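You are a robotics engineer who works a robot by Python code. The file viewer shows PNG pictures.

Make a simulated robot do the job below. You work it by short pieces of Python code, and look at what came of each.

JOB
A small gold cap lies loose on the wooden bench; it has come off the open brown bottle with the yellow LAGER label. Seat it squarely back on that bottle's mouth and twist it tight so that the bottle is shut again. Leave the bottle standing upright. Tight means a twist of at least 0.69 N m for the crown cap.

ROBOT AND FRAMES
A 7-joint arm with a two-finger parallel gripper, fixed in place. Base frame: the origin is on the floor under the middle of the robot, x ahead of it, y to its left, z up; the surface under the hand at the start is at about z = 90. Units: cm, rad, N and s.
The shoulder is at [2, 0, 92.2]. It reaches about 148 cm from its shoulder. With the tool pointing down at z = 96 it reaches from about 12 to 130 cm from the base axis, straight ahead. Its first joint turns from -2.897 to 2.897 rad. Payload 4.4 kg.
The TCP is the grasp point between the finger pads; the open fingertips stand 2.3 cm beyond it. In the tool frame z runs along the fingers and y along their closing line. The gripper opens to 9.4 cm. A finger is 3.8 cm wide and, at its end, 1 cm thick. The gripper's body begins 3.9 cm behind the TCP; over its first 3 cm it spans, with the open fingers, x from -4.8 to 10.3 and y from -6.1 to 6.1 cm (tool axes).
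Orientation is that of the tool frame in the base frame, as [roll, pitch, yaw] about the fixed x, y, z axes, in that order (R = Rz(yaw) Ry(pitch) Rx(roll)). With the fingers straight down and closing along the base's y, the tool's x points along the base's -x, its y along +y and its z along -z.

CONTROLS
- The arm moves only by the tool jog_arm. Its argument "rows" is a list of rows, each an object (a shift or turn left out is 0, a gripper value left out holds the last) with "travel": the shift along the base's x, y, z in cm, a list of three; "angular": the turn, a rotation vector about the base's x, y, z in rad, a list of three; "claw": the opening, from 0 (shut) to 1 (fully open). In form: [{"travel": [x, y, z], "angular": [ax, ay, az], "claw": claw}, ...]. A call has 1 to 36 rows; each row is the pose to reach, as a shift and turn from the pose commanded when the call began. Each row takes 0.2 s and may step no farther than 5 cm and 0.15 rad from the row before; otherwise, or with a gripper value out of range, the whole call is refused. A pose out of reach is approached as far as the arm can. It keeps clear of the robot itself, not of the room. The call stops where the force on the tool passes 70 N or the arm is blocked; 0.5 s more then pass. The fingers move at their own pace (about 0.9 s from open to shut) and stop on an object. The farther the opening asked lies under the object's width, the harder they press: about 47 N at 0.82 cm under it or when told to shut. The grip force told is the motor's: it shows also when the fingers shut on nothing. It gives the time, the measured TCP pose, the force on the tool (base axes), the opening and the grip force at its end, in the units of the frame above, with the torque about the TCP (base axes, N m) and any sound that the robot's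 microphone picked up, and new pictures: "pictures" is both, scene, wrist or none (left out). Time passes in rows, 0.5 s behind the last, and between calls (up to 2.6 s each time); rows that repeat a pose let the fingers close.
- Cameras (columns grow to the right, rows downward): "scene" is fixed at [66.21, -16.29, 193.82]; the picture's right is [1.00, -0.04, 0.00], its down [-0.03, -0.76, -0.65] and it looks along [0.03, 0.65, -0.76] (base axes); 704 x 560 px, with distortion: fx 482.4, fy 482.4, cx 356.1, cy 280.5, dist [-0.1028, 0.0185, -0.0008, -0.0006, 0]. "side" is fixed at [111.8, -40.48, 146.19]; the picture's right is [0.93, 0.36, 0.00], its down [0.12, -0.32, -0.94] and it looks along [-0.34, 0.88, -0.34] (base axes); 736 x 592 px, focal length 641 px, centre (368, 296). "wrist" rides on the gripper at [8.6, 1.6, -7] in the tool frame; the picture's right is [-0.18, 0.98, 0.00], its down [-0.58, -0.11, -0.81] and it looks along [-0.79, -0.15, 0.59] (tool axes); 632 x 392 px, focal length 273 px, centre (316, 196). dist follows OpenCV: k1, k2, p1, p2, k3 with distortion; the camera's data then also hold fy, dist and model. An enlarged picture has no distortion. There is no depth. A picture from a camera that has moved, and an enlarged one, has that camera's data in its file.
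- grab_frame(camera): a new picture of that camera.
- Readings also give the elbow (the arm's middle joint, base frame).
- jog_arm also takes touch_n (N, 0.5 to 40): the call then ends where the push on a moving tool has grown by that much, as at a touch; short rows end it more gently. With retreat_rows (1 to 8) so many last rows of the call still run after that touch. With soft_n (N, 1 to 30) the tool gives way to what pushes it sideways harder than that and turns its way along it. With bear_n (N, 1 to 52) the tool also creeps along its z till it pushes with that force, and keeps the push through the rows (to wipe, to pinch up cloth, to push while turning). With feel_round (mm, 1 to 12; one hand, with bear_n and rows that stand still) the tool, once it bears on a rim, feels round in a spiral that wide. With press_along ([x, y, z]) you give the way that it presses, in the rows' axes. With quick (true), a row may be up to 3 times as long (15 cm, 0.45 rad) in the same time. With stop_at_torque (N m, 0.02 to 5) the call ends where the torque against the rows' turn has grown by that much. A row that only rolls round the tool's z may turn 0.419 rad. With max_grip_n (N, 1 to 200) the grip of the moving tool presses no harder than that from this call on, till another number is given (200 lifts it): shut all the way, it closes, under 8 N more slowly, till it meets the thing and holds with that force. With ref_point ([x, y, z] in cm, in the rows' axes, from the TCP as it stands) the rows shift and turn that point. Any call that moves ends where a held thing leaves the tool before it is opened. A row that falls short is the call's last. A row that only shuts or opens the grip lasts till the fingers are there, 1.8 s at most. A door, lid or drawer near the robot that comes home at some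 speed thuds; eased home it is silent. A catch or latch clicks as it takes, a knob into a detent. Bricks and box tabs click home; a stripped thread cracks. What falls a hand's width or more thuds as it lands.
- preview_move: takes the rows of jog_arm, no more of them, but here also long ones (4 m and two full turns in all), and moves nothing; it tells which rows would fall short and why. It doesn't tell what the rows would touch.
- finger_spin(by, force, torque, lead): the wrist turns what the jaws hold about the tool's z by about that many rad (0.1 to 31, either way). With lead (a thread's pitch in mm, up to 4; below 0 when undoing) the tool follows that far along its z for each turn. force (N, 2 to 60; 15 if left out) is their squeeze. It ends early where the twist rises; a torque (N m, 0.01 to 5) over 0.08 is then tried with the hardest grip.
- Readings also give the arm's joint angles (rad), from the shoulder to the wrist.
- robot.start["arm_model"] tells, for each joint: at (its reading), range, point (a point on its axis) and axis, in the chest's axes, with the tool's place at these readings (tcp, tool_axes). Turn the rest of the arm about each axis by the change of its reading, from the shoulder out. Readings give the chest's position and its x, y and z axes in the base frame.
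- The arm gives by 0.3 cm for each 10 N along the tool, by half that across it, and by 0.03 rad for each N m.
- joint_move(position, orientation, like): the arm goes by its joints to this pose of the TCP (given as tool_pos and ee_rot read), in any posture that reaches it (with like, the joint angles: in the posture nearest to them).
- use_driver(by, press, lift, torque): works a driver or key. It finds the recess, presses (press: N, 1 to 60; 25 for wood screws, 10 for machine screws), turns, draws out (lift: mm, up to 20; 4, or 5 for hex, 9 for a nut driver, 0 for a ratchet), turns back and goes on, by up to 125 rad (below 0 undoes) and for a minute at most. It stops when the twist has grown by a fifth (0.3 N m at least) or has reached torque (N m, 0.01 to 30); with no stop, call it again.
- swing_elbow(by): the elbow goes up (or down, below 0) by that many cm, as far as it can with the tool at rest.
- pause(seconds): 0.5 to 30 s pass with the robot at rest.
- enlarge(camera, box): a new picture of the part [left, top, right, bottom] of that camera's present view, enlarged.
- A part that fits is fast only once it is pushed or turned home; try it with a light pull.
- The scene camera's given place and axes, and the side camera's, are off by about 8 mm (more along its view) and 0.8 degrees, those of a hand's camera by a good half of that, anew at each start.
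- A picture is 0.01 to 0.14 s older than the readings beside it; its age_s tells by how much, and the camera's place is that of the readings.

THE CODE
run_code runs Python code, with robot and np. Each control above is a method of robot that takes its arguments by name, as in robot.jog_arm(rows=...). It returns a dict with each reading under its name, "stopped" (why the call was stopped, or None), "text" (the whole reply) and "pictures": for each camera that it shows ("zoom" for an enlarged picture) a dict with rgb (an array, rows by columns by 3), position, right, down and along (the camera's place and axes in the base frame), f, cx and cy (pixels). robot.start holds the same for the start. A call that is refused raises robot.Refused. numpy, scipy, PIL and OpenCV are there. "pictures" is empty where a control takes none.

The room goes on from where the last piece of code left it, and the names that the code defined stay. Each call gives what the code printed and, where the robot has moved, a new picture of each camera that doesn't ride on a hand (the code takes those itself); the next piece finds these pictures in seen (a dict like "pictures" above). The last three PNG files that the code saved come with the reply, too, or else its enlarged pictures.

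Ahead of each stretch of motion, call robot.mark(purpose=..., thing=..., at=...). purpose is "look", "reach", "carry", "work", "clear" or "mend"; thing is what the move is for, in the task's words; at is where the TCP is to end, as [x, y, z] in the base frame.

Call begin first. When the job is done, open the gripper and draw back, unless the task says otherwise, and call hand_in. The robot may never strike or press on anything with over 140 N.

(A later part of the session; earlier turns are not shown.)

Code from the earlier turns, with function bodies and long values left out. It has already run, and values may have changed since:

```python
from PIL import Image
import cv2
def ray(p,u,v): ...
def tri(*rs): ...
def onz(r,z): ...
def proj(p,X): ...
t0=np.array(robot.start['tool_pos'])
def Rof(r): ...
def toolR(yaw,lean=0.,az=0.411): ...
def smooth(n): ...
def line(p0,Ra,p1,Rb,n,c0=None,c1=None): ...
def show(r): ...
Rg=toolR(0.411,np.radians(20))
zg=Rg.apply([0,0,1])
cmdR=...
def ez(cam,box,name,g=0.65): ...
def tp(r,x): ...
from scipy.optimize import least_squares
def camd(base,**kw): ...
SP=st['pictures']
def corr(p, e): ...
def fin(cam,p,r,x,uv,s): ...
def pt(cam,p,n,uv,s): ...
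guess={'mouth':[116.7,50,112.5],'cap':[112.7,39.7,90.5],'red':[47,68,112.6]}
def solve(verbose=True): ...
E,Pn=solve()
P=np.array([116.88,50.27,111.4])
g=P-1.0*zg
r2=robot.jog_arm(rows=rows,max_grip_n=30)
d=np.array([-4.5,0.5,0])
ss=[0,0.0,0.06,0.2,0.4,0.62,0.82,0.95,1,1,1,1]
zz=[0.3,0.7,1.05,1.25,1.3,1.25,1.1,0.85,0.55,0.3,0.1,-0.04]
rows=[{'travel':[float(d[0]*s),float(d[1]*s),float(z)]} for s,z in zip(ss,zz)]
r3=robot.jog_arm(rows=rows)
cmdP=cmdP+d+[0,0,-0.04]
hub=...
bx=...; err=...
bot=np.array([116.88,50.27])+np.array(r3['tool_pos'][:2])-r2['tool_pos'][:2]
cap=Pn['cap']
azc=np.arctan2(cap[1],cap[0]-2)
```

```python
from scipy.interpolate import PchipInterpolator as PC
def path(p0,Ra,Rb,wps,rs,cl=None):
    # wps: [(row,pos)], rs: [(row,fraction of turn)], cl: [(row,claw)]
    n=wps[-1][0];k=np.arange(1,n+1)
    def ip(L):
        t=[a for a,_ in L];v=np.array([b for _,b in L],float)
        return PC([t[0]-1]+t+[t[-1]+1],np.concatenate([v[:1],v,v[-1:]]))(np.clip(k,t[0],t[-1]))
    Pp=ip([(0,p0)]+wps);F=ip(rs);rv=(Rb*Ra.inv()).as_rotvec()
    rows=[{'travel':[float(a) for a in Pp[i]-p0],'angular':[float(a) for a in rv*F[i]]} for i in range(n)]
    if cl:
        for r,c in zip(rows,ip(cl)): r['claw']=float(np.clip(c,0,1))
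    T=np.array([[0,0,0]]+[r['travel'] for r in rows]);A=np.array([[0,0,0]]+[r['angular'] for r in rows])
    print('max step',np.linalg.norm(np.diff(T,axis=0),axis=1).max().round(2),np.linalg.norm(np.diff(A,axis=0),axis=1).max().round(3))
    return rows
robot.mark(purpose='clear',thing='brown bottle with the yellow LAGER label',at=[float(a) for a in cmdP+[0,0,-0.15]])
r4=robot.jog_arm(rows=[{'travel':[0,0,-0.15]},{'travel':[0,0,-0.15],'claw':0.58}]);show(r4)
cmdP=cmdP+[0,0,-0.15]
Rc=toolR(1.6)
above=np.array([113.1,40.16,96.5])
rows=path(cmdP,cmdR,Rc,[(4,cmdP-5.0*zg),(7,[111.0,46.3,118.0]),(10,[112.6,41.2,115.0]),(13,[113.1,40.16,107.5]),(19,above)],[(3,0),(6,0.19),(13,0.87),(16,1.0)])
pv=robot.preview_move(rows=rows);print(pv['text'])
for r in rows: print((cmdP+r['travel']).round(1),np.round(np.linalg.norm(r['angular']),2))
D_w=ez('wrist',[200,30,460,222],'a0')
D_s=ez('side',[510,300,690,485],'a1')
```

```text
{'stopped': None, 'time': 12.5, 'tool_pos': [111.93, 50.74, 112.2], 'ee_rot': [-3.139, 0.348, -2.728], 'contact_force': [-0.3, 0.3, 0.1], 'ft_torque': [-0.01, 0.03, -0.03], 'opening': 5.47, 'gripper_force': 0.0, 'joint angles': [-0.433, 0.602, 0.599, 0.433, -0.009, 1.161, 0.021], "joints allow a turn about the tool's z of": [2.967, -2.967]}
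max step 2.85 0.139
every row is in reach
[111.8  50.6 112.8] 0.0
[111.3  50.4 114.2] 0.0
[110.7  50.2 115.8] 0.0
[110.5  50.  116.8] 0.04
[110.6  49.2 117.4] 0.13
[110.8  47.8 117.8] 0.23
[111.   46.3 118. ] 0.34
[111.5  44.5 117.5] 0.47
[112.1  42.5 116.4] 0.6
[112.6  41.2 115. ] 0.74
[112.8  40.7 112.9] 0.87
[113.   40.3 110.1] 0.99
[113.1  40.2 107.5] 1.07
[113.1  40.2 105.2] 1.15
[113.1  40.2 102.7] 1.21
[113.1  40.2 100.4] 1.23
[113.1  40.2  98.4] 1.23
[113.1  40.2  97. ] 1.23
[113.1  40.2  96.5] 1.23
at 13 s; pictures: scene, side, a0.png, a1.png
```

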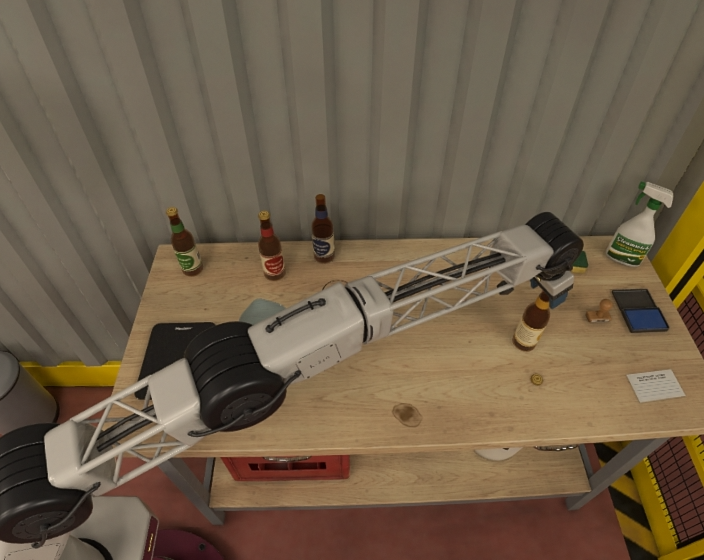

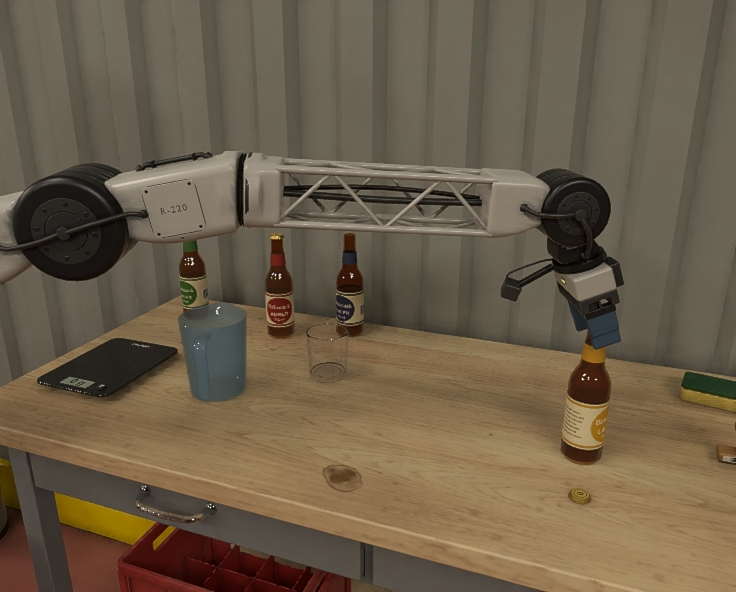

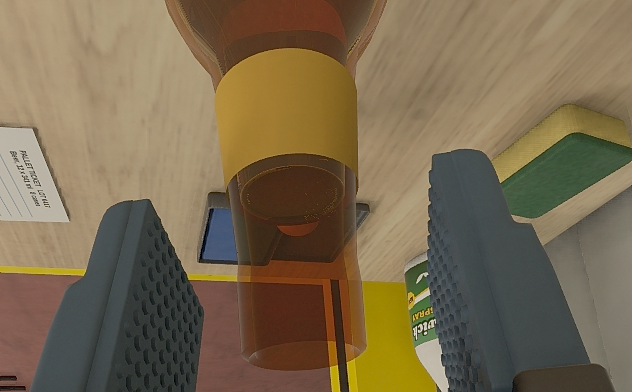

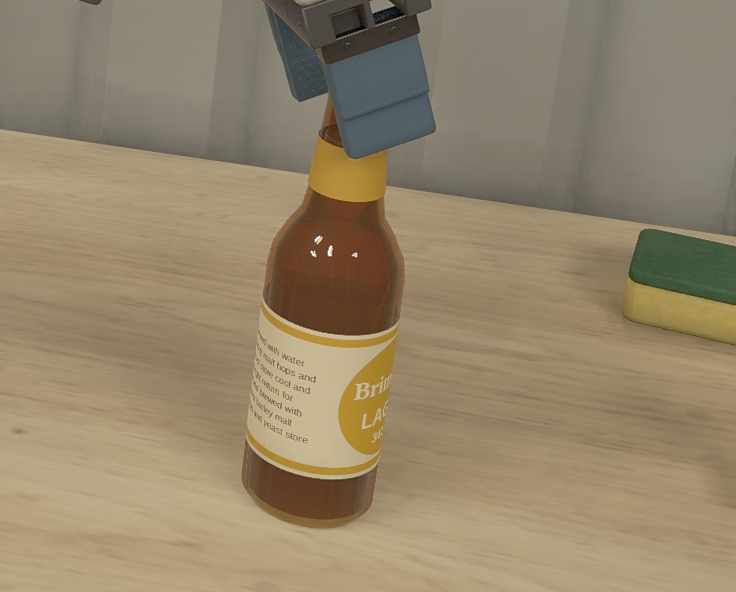

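```python
robot.mark(purpose='reach',thing='small gold cap',at=[113.1,40.16,92.4])
r5=robot.jog_arm(rows=rows);show(r5)
cmdP,cmdR=above.copy(),Rc
E_w=ez('wrist',[200,0,460,162],'a0')
E_s=ez('side',[535,425,635,510],'a1')
E_c=ez('scene',[505,335,575,395],'a2')
```

```text
{'stopped': None, 'time': 16.8, 'tool_pos': [113.08, 39.99, 96.59], 'ee_rot': [-3.142, 0.001, -1.541], 'contact_force': [-1.4, 0.6, -0.3], 'ft_torque': [0.0, 0.0, 0.0], 'opening': 5.47, 'gripper_force': 0.0, 'joint angles': [-0.346, 0.716, 0.583, 0.478, 0.002, 1.367, -1.255], "joints allow a turn about the tool's z of": [4.189, -1.745]}
at 17 s; pictures: scene, side, a0.png, a1.png, a2.png
```

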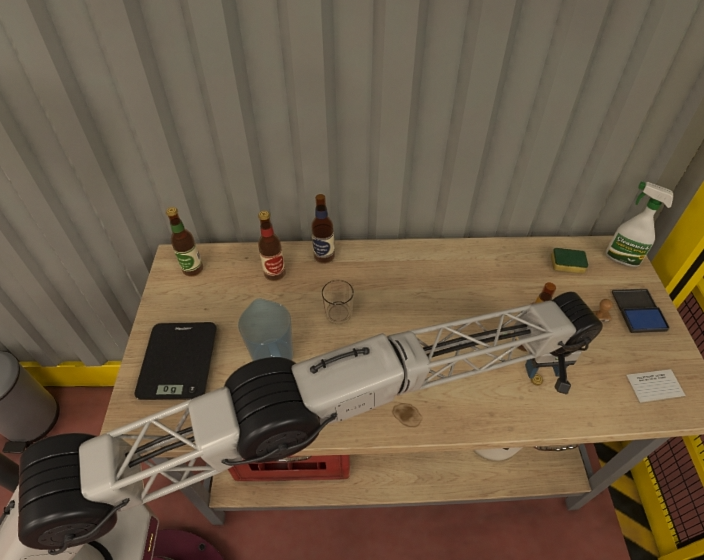

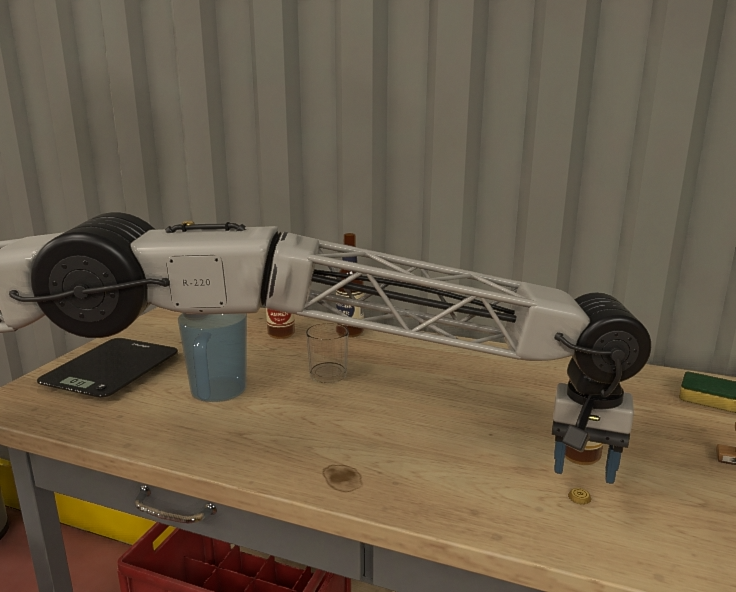

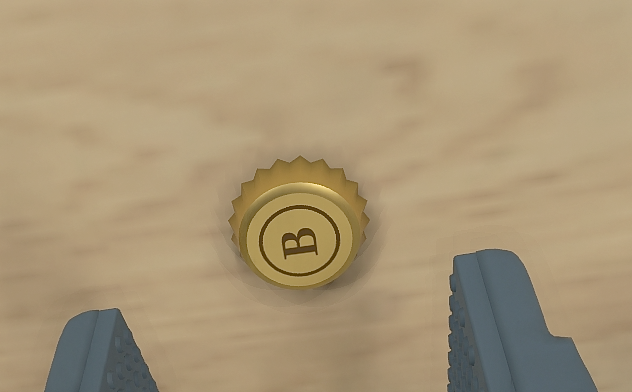

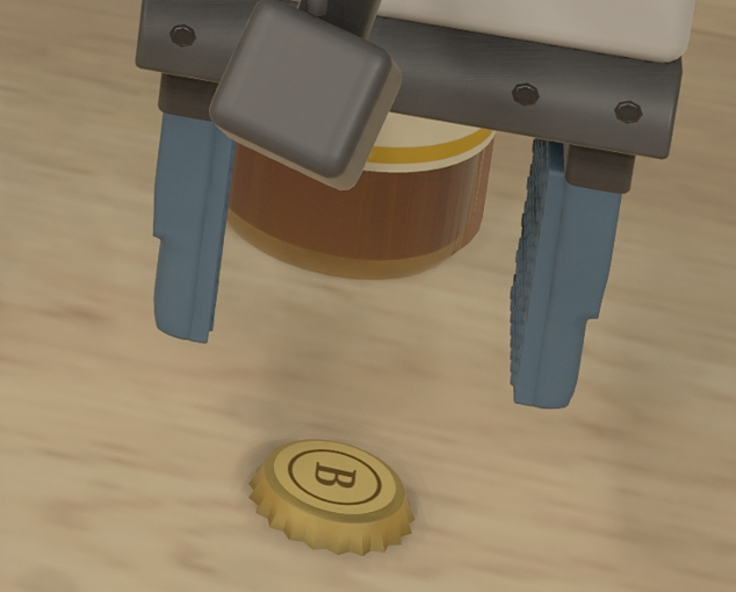

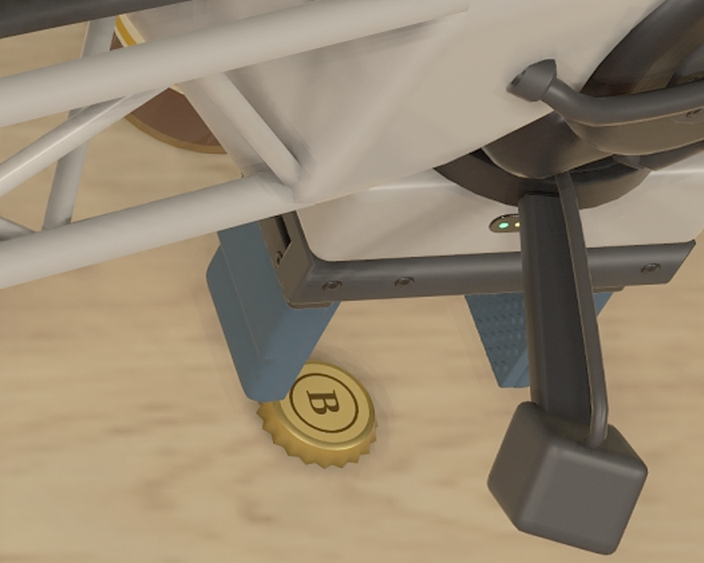

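```python
h=5.47/2
fin('side',E_s,r5,[1.9,h,2.3],(208,344),4);fin('side',E_s,r5,[1.9,-h,2.3],(514,404),4)
fin('scene',E_c,r5,[1.9,h,2.3],(283,400),4);fin('scene',E_c,r5,[1.9,-h,2.3],(499,388),4)
fin('wrist',E_w,r5,[1.9,-h,2.3],(119,308),4);fin('wrist',E_w,r5,[1.9,h,2.3],(453,255),4)
pt('wrist',E_w,'cap',(299.5,241),2);pt('side',E_s,'cap',(335,475.5),2);pt('scene',E_c,'cap',(324,403),2)
E,Pn=solve()
cap=Pn['cap'];pw=corr(E_w,E['wrist'])
teeth=[(300,155),(277,159),(257,168),(242,182),(232,201),(229,221),(322,159),(343,168),(358,182),(367,200),(370,220)]
f=lambda x:[np.linalg.norm(onz(ray(pw,*uv),x[1])[:2]-cap[:2])-x[0] for uv in teeth]
s=least_squares(f,[1.6,90]);print('teeth radius, z',s.x,s.fun.round(2))
F_c=ez('scene',[528,272,568,304],'a2')
```

```text
scene [ 0.439 -0.478  1.207 -0.005  0.    -0.005]
side [ 0.081 -0.195  0.13   0.002  0.004 -0.001]
wrist [-0.284 -0.378  0.344 -0.004  0.002  0.   ]
mouth [116.82  50.18 112.67] [0.05 0.07 0.06]
cap [113.    39.89  90.66] [0.03 0.09 0.1 ]
red [ 47.16  76.01 113.01] [0.14 0.23 0.16]
[[0.7, -0.5], [1.1, -0.2], [0.9, -0.8], [0.7, 0.3], [-0.0, -0.2], [0.1, -0.9], [-0.3, -0.6], [-0.4, -0.2], [0.4, 1.0], [0.2, 0.2], [1.1, 0.5], [-0.5, -0.2], [-0.9, 0.1], [-0.2, 0.3], [1.7, -0.1], [-0.5, 0.3], [1.6, -1.2], [1.2, -0.7], [1.5, 0.8], [0.3, 1.3], [-0.1, 0.3], [0.2, -1.0], [-0.9, -0.7], [-0.2, -0.5], [0.2, 0.8], [-0.1, 0.1], [-0.0, 0.1], [0.2, 0.4], [0.6, 0.7], [-1.5, -0.1], [0.4, 0.5], [-1.3, 0.5], [0.2, -0.3], [-1.1, 0.3], [-0.9, 0.5], [-0.1, 0.5], [-0.7, 0.1]]
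teeth radius, z [ 1.57419533 90.00711406] [ 0.01 -0.01 -0.01 -0.02 -0.04 -0.05 -0.    0.03  0.04  0.03  0.04]
at 17 s; pictures: a2.png
```

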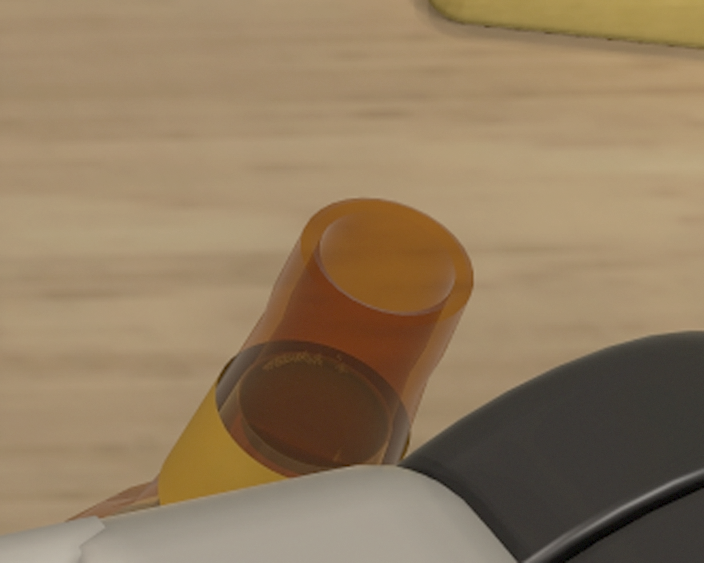

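```python
tgt=np.array([113.0,39.9,92.4]);dv=tgt-np.array(r5['tool_pos'])
ss=[0.11,0.23,0.35,0.47,0.59,0.70,0.80,0.88,0.94,0.98,1.0]
rows=[{'travel':[float(a) for a in dv*[min(1,2*s),min(1,2*s),s]],'claw':float(0.58-0.14*min(1,1.3*s))} for s in ss]
robot.mark(purpose='reach',thing='small gold cap',at=[float(a) for a in tgt])
r6=robot.jog_arm(rows=rows,touch_n=5);show(r6)
if r6['stopped'] is None and abs(r6['tool_pos'][2]-92.4)<0.13:
    r7=robot.jog_arm(rows=[{'claw':0.0}],max_grip_n=200);show(r7)
G_w=ez('wrist',[200,60,440,210],'a0')
G_s=ez('side',[550,465,610,515],'a1')
```

```text
{'stopped': None, 'time': 19.5, 'tool_pos': [112.95, 40.04, 92.27], 'ee_rot': [-3.142, -0.001, -1.541], 'contact_force': [0.9, 0.2, 0.9], 'ft_torque': [-0.05, -0.03, 0.0], 'opening': 4.13, 'gripper_force': 0.0, 'joint angles': [-0.347, 0.717, 0.628, 0.473, 0.0, 1.325, -1.253], "joints allow a turn about the tool's z of": [4.189, -1.745]}
at 20 s; pictures: scene, side, a0.png, a1.png
```

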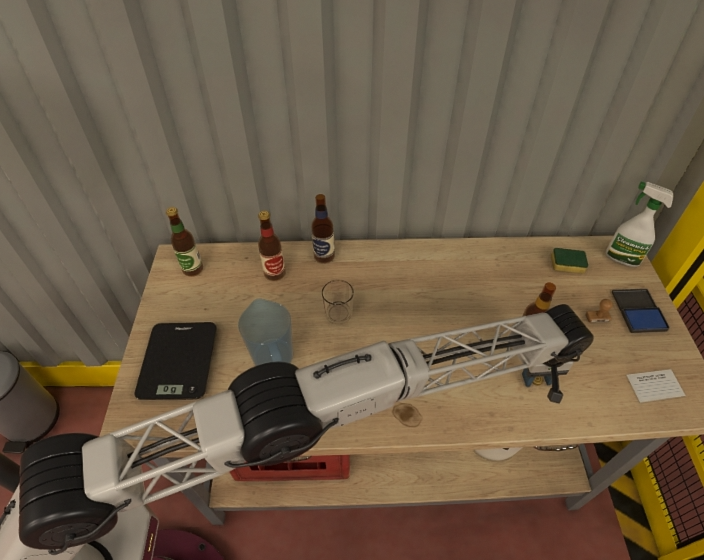

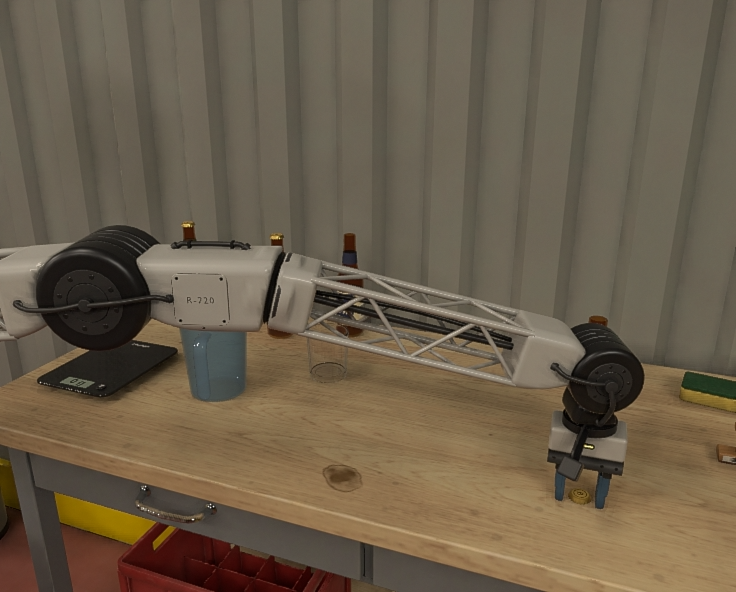

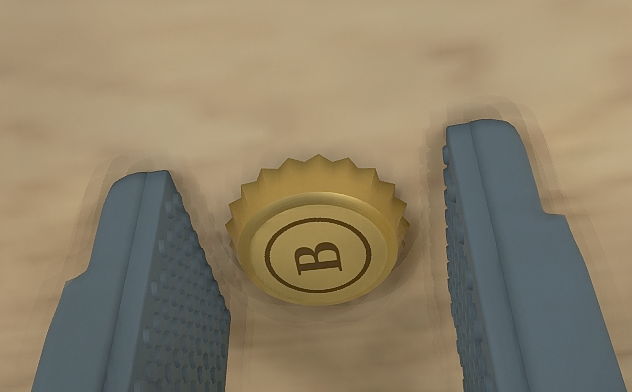

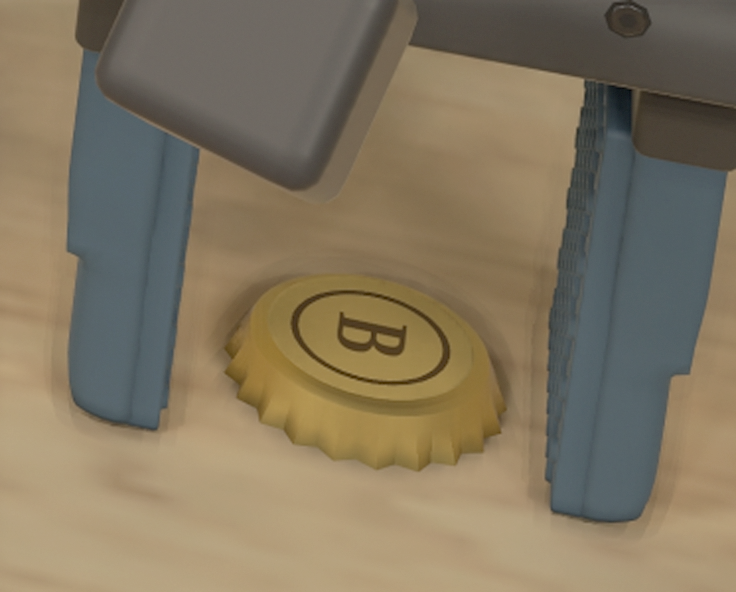

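```python
def totool(r,X): return Rof(r).inv().apply(np.array(X)-r['tool_pos'])
h=4.13/2
fin('side',G_s,r6,[1.9,h,2.3],(160,431),7);fin('side',G_s,r6,[1.9,-h,2.3],(552,516),7)
fin('wrist',G_w,r6,[1.9,-h,2.3],(168,169),4);fin('wrist',G_w,r6,[1.9,h,2.3],(446,126),4)
def ringfit(p,roi,thr=None,dbg=None):
    # dark printed ring on the cap's top: ellipse points
    x0,y0,x1,y1=roi;im=p['rgb'][y0:y1,x0:x1].astype(float).sum(2)
    t=thr or (np.percentile(im,3)+np.median(im))/2
    m=(im<t).astype(np.uint8)
    n,lab,stt,_=cv2.connectedComponentsWithStats(m)
    best=None
    for i in range(1,n):
        if stt[i,4]<80: continue
        ys,xs=np.nonzero(lab==i);P_=np.c_[xs+x0+0.5,ys+y0+0.5].astype(np.float32)
        (cx,cy),(a,b),an=cv2.fitEllipse(P_);an=np.radians(an)
        q=(P_-[cx,cy])@np.array([[np.cos(an),-np.sin(an)],[np.sin(an),np.cos(an)]])/[a/2,b/2]
        sc=np.std(np.linalg.norm(q,axis=1))
        if best is None or sc<best[0]: best=(sc,P_,(cx,cy,a,b))
    return best
def circ3(p,pts,c0,rad=None,z=None):
    rays=[ray(p,*uv) for uv in pts[::max(1,len(pts)//120)]]
    def f(x):
        zz=z if z is not None else x[2];rr=rad if rad is not None else x[2]
        return [np.linalg.norm(onz(r,zz)[:2]-x[:2])-rr for r in rays]
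    s=least_squares(f,[c0[0],c0[1],c0[2] if z is None else 1.0]);return s.x,np.std(s.fun)
b=ringfit(E_w,(250,198,350,284));print(b[0],b[2]);x,e=circ3(corr(E_w,E['wrist']),b[1],cap,z=90.66);print(x,e);ringr=x[2]
b=ringfit(G_w,(256,210,380,298));print(b[0],b[2]);x,e=circ3(corr(G_w,E['wrist']),b[1],cap,rad=ringr);print(x,e,totool(r6,x))
```

```text
0.028662811308647826 (299.5274658203125, 240.94003295898438, 68.03646087646484, 77.61018371582031)
[112.95994824  39.91129544   0.84424286] 0.024248695003890652
0.02832385504269355 (317.9725036621094, 255.6653594970703, 72.03473663330078, 101.84326934814453)
[112.90903891  39.9332688   90.54647346] 0.02331282645393594 [0.10373993 0.04342052 1.72364897]
at 20 s; pictures: none, as the robot has not moved
```

```python
r7=robot.jog_arm(rows=[{'travel':[0,-0.09,0],'claw':0.40},{'travel':[0,-0.09,0],'claw':0.0}],max_grip_n=200);show(r7)
H_w=ez('wrist',[200,60,440,210],'a0')
H_s=ez('side',[580,300,620,332],'a1')
H_c=ez('scene',[528,272,568,304],'a2')
b=ringfit(H_w,(250,205,385,305));print(b[0],b[2]);x,e=circ3(corr(H_w,E['wrist']),b[1],cap,rad=ringr);print(x,e,totool(r7,x))
```

```text
{'stopped': None, 'time': 20.3, 'tool_pos': [113.01, 39.97, 92.34], 'ee_rot': [-3.142, -0.001, -1.541], 'contact_force': [0.5, -0.1, 0.3], 'ft_torque': [-0.01, 0.02, 0.02], 'opening': 2.94, 'gripper_force': 47.3, 'joint angles': [-0.346, 0.717, 0.627, 0.473, 0.0, 1.325, -1.255], "joints allow a turn about the tool's z of": [4.189, -1.745]}
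0.02835939389164818 (323.22283935546875, 259.50543212890625, 71.40995788574219, 101.34860229492188)
[113.03037326  39.83376662  90.65994932] 0.02384054793719719 [ 0.13509975 -0.01698998  1.68017984]
at 20 s; pictures: scene, side, a0.png, a1.png, a2.png
```

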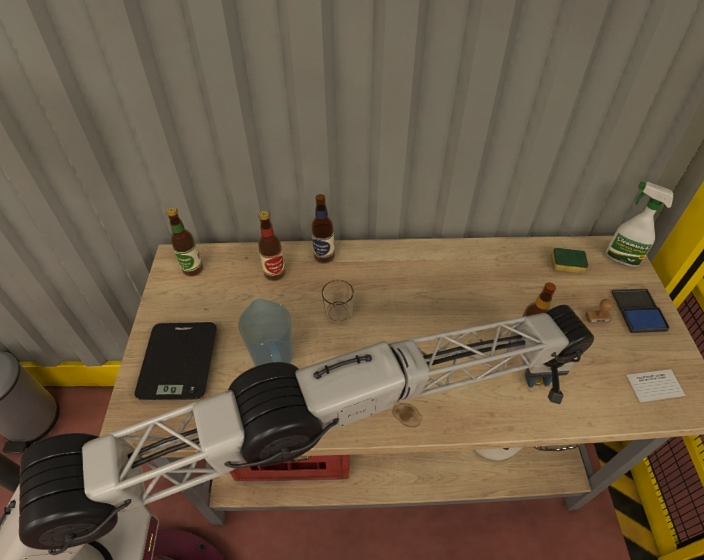

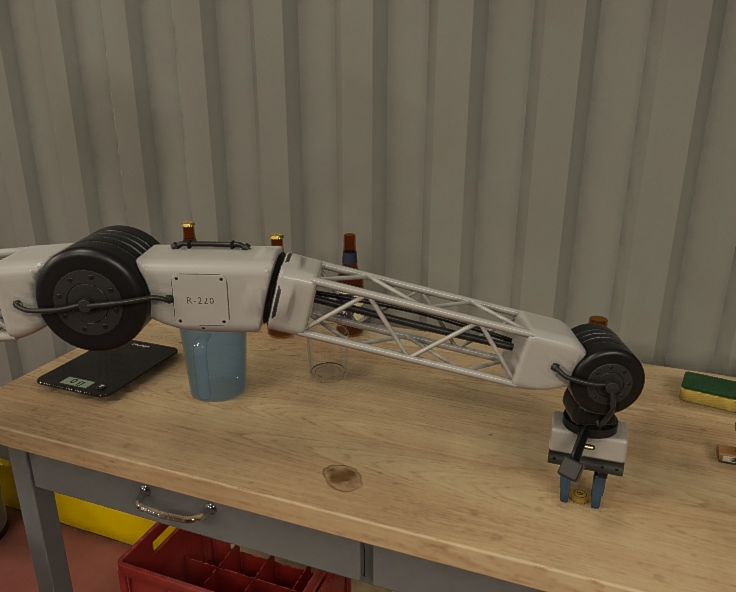

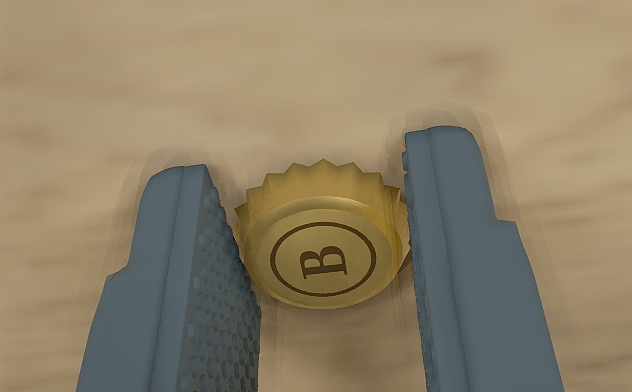

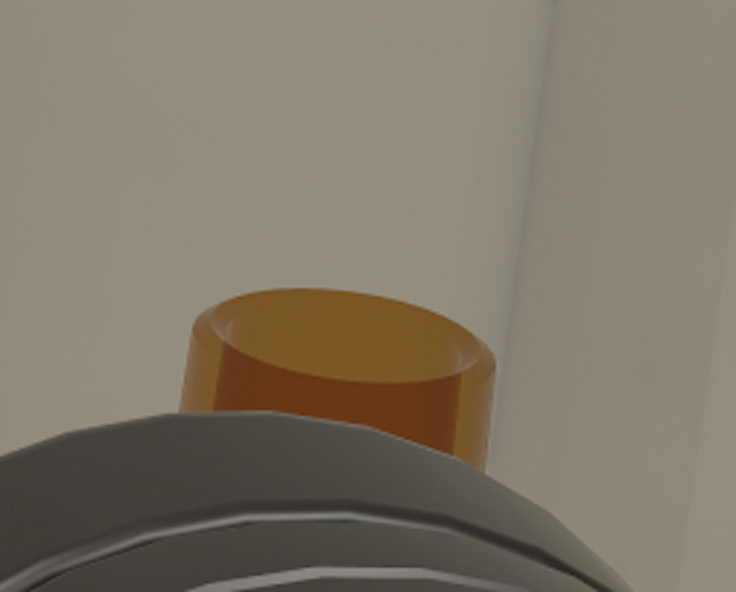

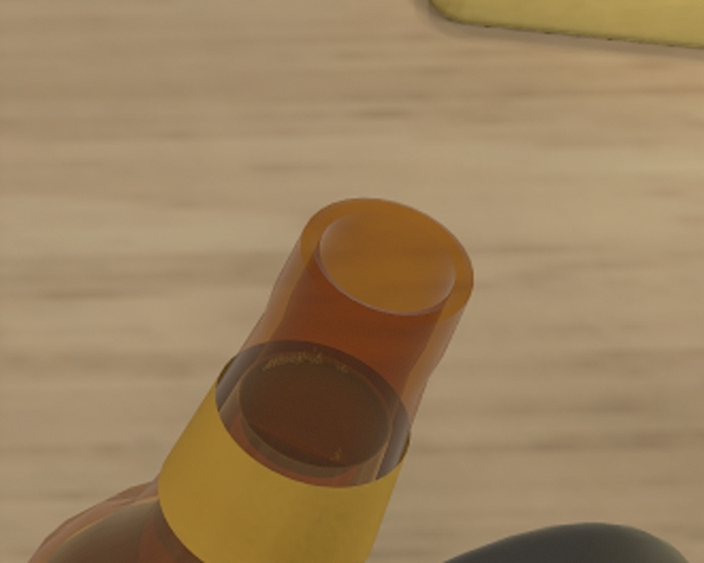

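```python
guess['mouth2']=[112.4,50.7,112.67]
pt('side',H_s,'mouth2',(345,336),4);pt('scene',H_c,'mouth2',(387,263),4)
E,Pn=solve(False);M=Pn['mouth2'];print(M,Pn['mouth'],np.linalg.norm((M-Pn['mouth'])[:2]))
capT=np.array([0.13,0,2.34])
hover=np.array([M[0],M[1],112.67+1.1])-Rc.apply(capT);print(hover)
p0=np.array([113.0,39.92,92.33])
rows=path(p0,Rc,Rc,[(2,p0+[0,0,1.8]),(5,[113.0,39.9,102.5]),(8,[112.9,41.0,112.5]),(10,[112.7,43.8,116.6]),(12,[112.5,47.6,117.4]),(14,[hover[0],hover[1]-0.6,117.0]),(16,hover)],[(0,0),(1,1)])
for r in rows: print((p0+r['travel']).round(1))
pv=robot.preview_move(rows=rows);print(pv['text'])
if 'every row' in pv['text']:
    robot.mark(purpose='carry',thing='small gold cap',at=[float(a) for a in hover-[0,0,1.6]])
    r8=robot.jog_arm(rows=rows);show(r8)
    I_w=ez('wrist',[200,40,440,190],'a0')
    I_s=ez('side',[572,285,628,335],'a1')
    I_c=ez('scene',[525,262,575,302],'a2')
```

```text
[112.43639207  50.60859468 112.68009563] [116.82259571  50.16362502 112.6649499 ] 4.408716403720674
[112.43259613  50.73853925 116.11      ]
max step 3.61 0.0
[113.   39.9  92.9]
[113.   39.9  94.1]
[113.   39.9  96.2]
[113.   39.9  99.3]
[113.   39.9 102.5]
[113.   40.1 105.9]
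[112.9  40.4 109.5]
[112.9  41.  112.5]
[112.8  42.1 115. ]
[112.7  43.8 116.6]
[112.6  45.7 117.2]
[112.5  47.6 117.4]
[112.5  49.1 117.3]
[112.4  50.1 117. ]
[112.4  50.6 116.5]
[112.4  50.7 116.1]
every row is in reach
{'stopped': None, 'time': 23.9, 'tool_pos': [112.38, 50.81, 116.0], 'ee_rot': [-3.142, -0.001, -1.541], 'contact_force': [0.5, 0.6, 0.3], 'ft_torque': [-0.01, 0.0, 0.0], 'opening': 2.94, 'gripper_force': 46.8, 'joint angles': [-0.431, 0.941, 0.202, 0.312, 0.0, 1.686, -1.169], "joints allow a turn about the tool's z of": [4.189, -1.745]}
at 24 s; pictures: scene, side, a0.png, a1.png, a2.png
```

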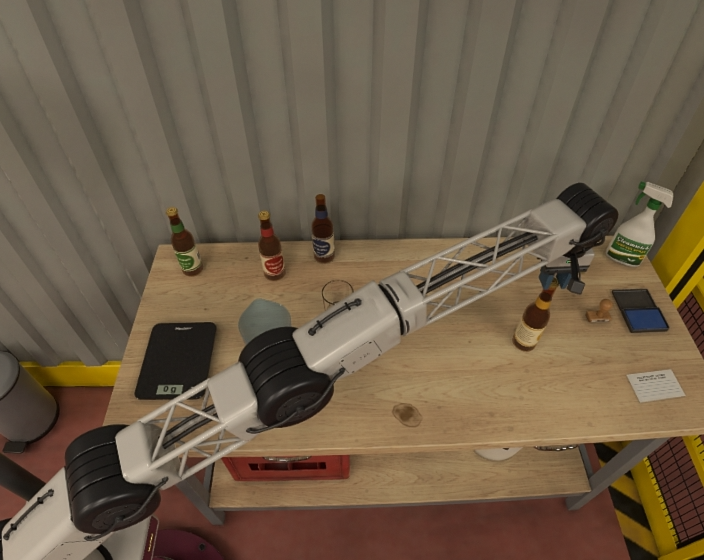

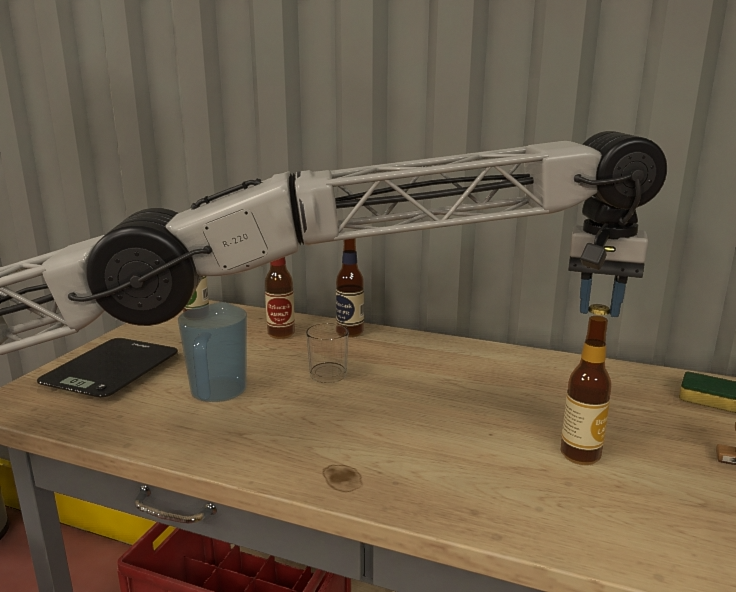

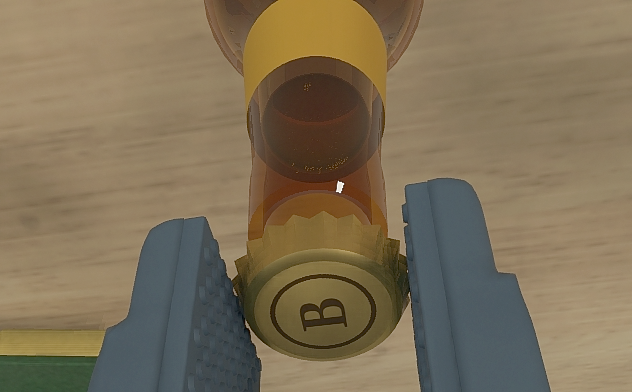

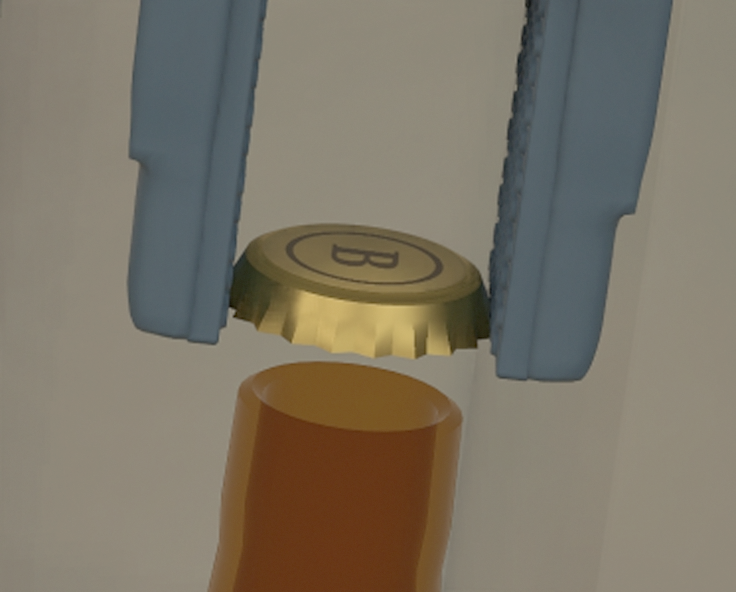

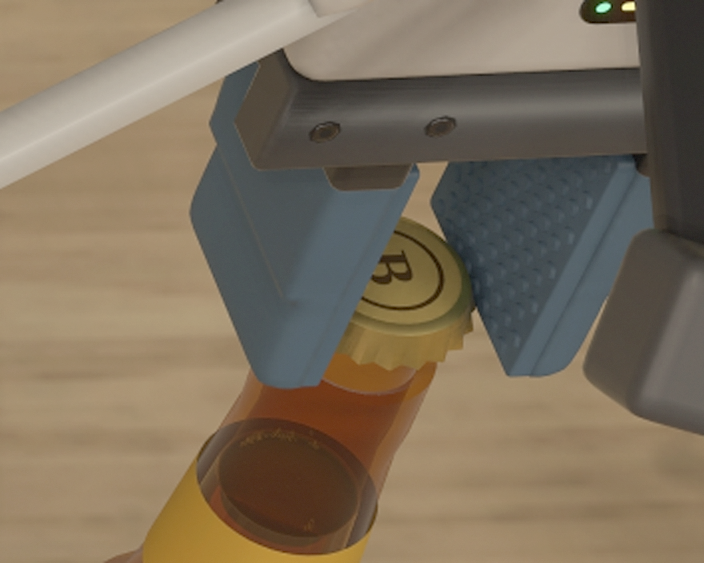

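```python
ps,pc,pw=corr(I_s,E['side']),corr(I_c,E['scene']),corr(I_w,E['wrist'])
ct,e1=tri(ray(ps,364,258),ray(pc,393,269));mo,e2=tri(ray(ps,350,397),ray(corr(H_c,E['scene']),387,263))
print(ct,e1,mo,e2,'mouth-cap',mo-ct, 'cap in tool',totool(r8,ct))
b=ringfit(I_w,(262,268,385,352));print(b[0],b[2]);x,e=circ3(pw,b[1],ct,rad=ringr);print('wrist cap',x,e,totool(r8,x))
# label's top edge (circle on the neck) seen in the wrist picture
im=(255*(I_w['rgb']/255.)**0.65).astype(np.uint8).copy()
def drawc(im,p,c,rad,col):
    for a in np.linspace(0,2*np.pi,60):
        u=proj(p,np.array(c)+[rad*np.cos(a),rad*np.sin(a),0]);cv2.circle(im,(int(u[0]*2),int(u[1]*2)),1,col,-1)
im=cv2.resize(im,None,fx=2,fy=2,interpolation=cv2.INTER_CUBIC)
drawc(im,pw,mo,1.3,(0,255,0));drawc(im,pw,x-[0,0,0.66],1.575,(255,0,0))
Image.fromarray(im).save('a0.png')
im=cv2.resize((255*(I_s['rgb']/255.)**0.65).astype(np.uint8),None,fx=2,fy=2)
drawc(im,ps,mo,1.3,(0,255,0));drawc(im,ps,ct-[0,0,0.66],1.575,(255,0,0));drawc(im,ps,ct,ringr,(255,0,0))
Image.fromarray(im).save('a1.png')
```

```text
[112.4205342   50.67288563 114.46755122] [np.float64(0.046092790567797554), np.float64(0.04609279056782173)] [112.42229361  50.5987832  112.67431591] [np.float64(0.016233400588397704), np.float64(0.016233400588415003)] mouth-cap [ 1.75940626e-03 -7.41024375e-02 -1.79323530e+00] cap in tool [ 0.13672858 -0.0370556   1.53257131]
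0.028472778665172806 (323.22412109375, 311.755615234375, 71.4684066772461, 101.35678100585938)
wrist cap [112.45544211  50.6821819  114.49491266] 0.024272350613561856 [ 0.12850377 -0.07221381  1.50518731]
at 24 s; pictures: a0.png, a1.png
```

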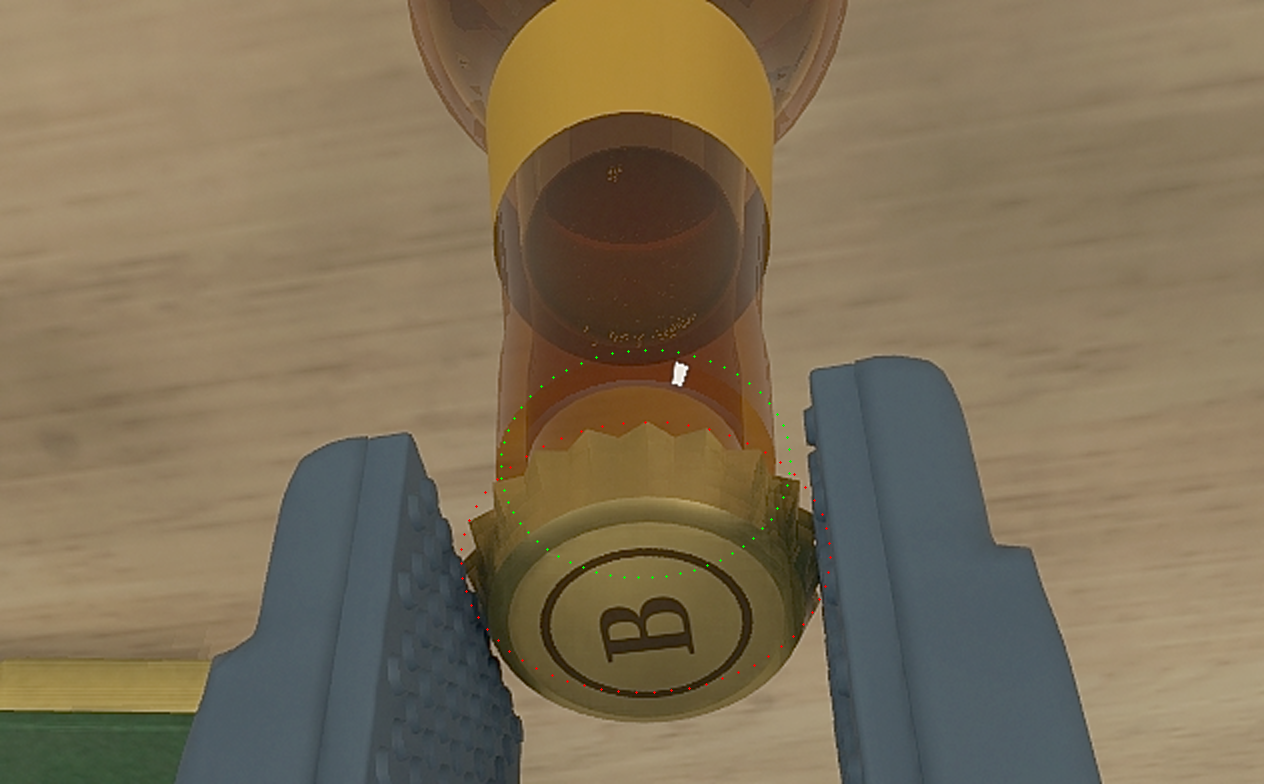

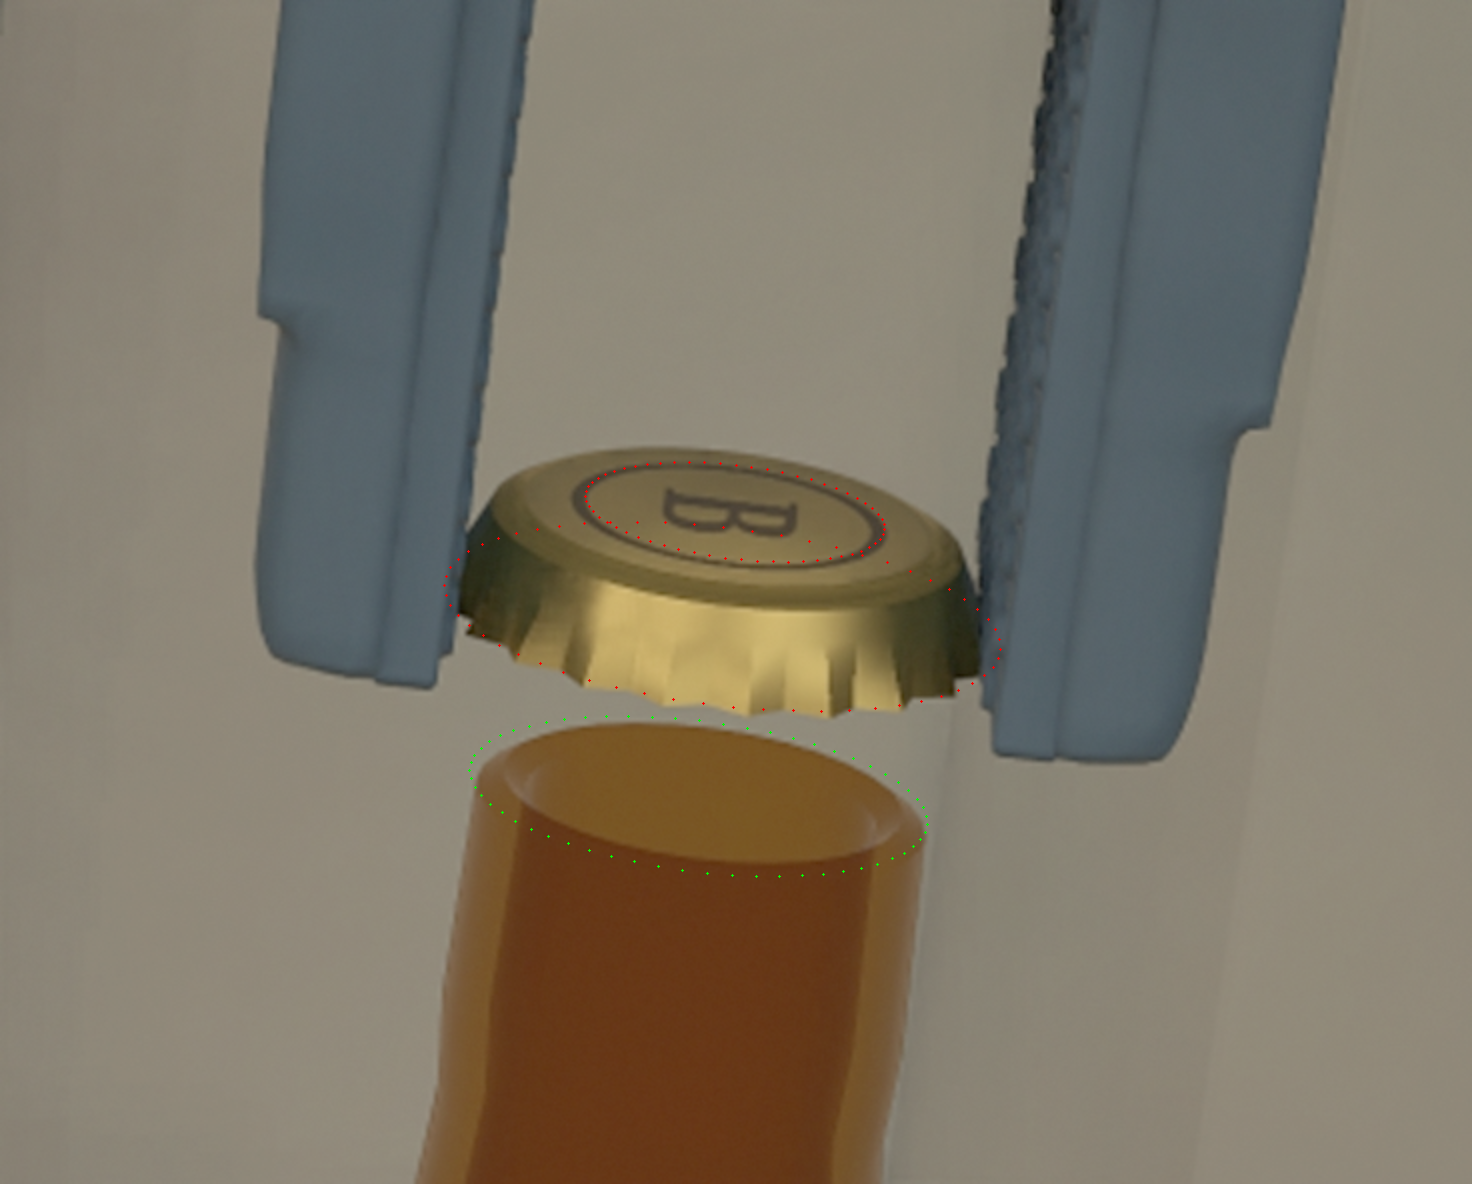

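```python
zz=[0.3,0.6,0.85,1.05,1.2,1.32,1.44,1.56,1.68,1.8,1.92,2.04]
rows=[{'travel':[0.02*min(1,z/0.6),-0.06*min(1,z/0.6),-z]} for z in zz]
r9=robot.jog_arm(rows=rows,touch_n=6);show(r9)
J_w=ez('wrist',[200,40,440,190],'a0')
J_s=ez('side',[572,290,628,340],'a1')
J_c=ez('scene',[525,266,575,306],'a2')
```

```text
{'stopped': "stopped in row 11: the force on the tool changed by as much as was asked; the commanded pose now lies on the row's line, as far along as the tool got", 'time': 26.5, 'tool_pos': [112.44, 50.83, 114.62], 'ee_rot': [-3.139, -0.003, -1.541], 'contact_force': [0.0, 0.7, 1.0], 'ft_torque': [-0.04, -0.04, -0.01], 'opening': 2.94, 'gripper_force': 46.9, 'joint angles': [-0.431, 0.92, 0.229, 0.335, -0.002, 1.656, -1.169], "joints allow a turn about the tool's z of": [4.189, -1.745], 'stopped in row 11': "the force on the tool changed by as much as was asked; the commanded pose now lies on the row's line, as far along as the tool got"}
at 27 s; pictures: scene, side, a0.png, a1.png, a2.png
```

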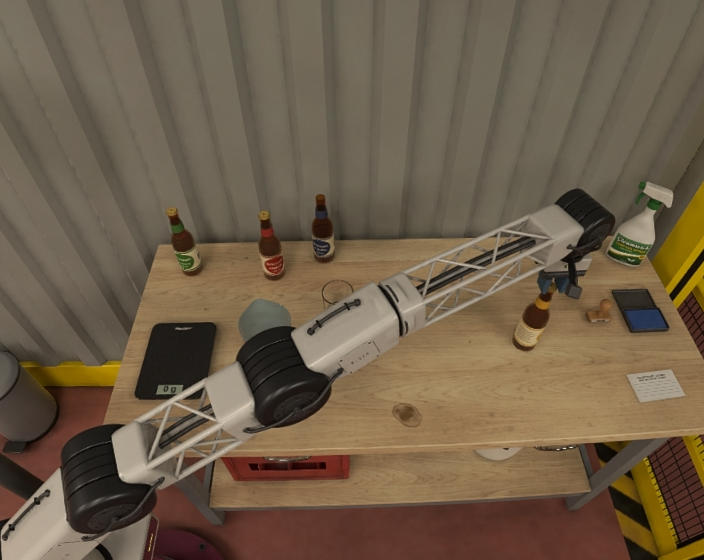

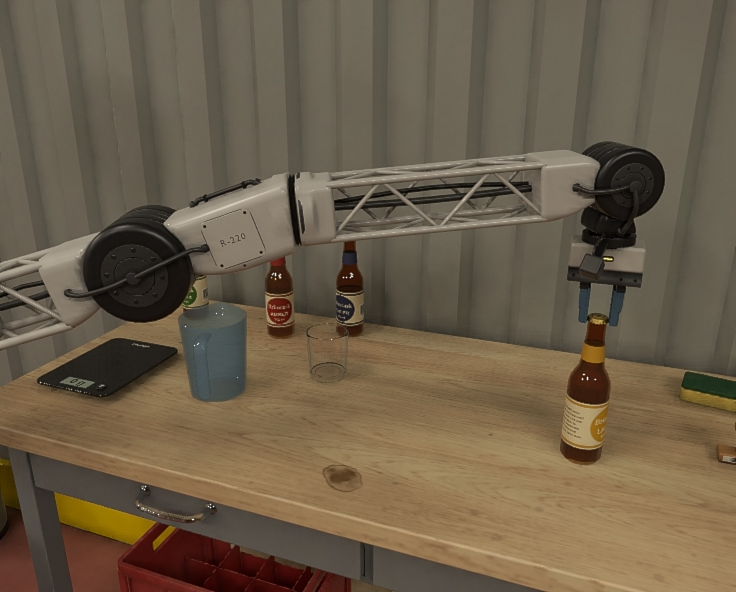

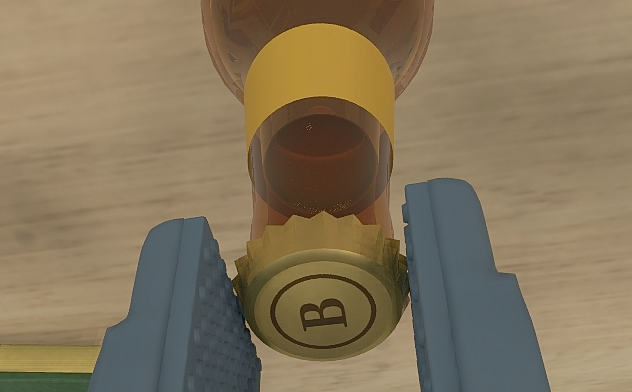

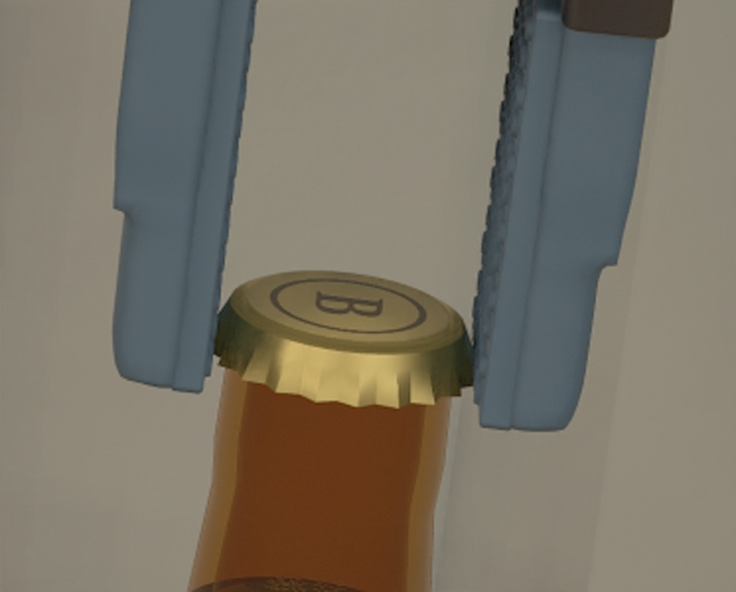

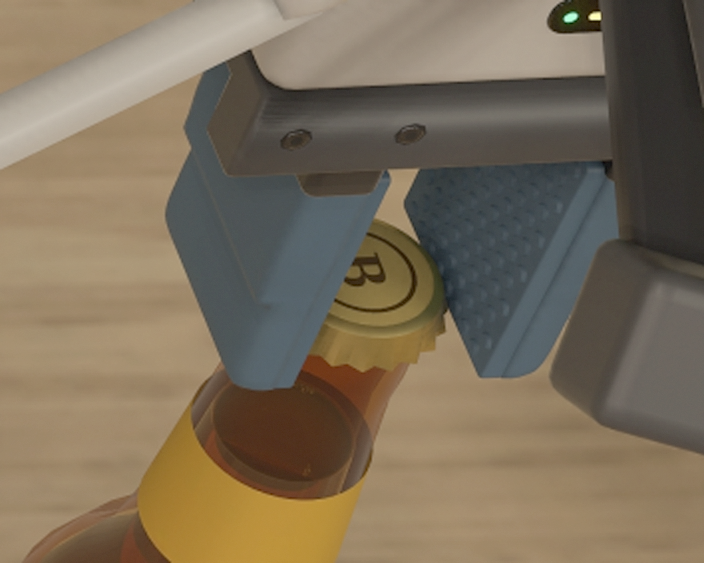

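```python
ps,pc=corr(J_s,E['side']),corr(J_c,E['scene'])
ct2,e1=tri(ray(ps,348,305),ray(pc,365,272));print('cap top - mouth',ct2-mo)
L0=ez('side',[545,385,625,470],'l0')
ref=Rof(r9).apply([0.13,0,0])
ang=np.cumsum([0,0,0,0.04,0.08,0.11]+[0.13]*20)
rows=[{'angular':[0,0,-float(a)]} for a in ang]
robot.mark(purpose='work',thing='small gold cap',at=[112.44,50.76,114.4])
r10=robot.jog_arm(rows=rows,bear_n=25,stop_at_torque=0.25,ref_point=[float(ref[0]),float(ref[1]),0.0]);show(r10)
K_w=ez('wrist',[200,40,440,190],'a0')
K_s=ez('side',[572,290,628,340],'a1')
L1=ez('side',[545,385,625,470],'l1')
Image.fromarray(np.hstack([L0['rgb'],L1['rgb']])).save('l1.png')
```

```text
cap top - mouth [-0.03597732 -0.00202576  0.44559131]
{'stopped': 'stopped in row 16: the torque grew by the amount asked; the commanded pose is now the measured one', 'time': 30.3, 'tool_pos': [112.52, 50.52, 114.6], 'ee_rot': [3.137, 0.003, -2.903], 'contact_force': [1.6, 0.2, 0.1], 'ft_torque': [0.02, -0.05, -0.06], 'opening': 2.91, 'gripper_force': 47.3, 'joint angles': [-0.429, 0.922, 0.204, 0.372, 0.003, 1.639, 0.19], "joints allow a turn about the tool's z of": [2.793, -3.142], 'stopped in row 16': 'the torque grew by the amount asked; the commanded pose is now the measured one'}
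at 30 s; pictures: scene, side, a0.png, a1.png, l1.png
```

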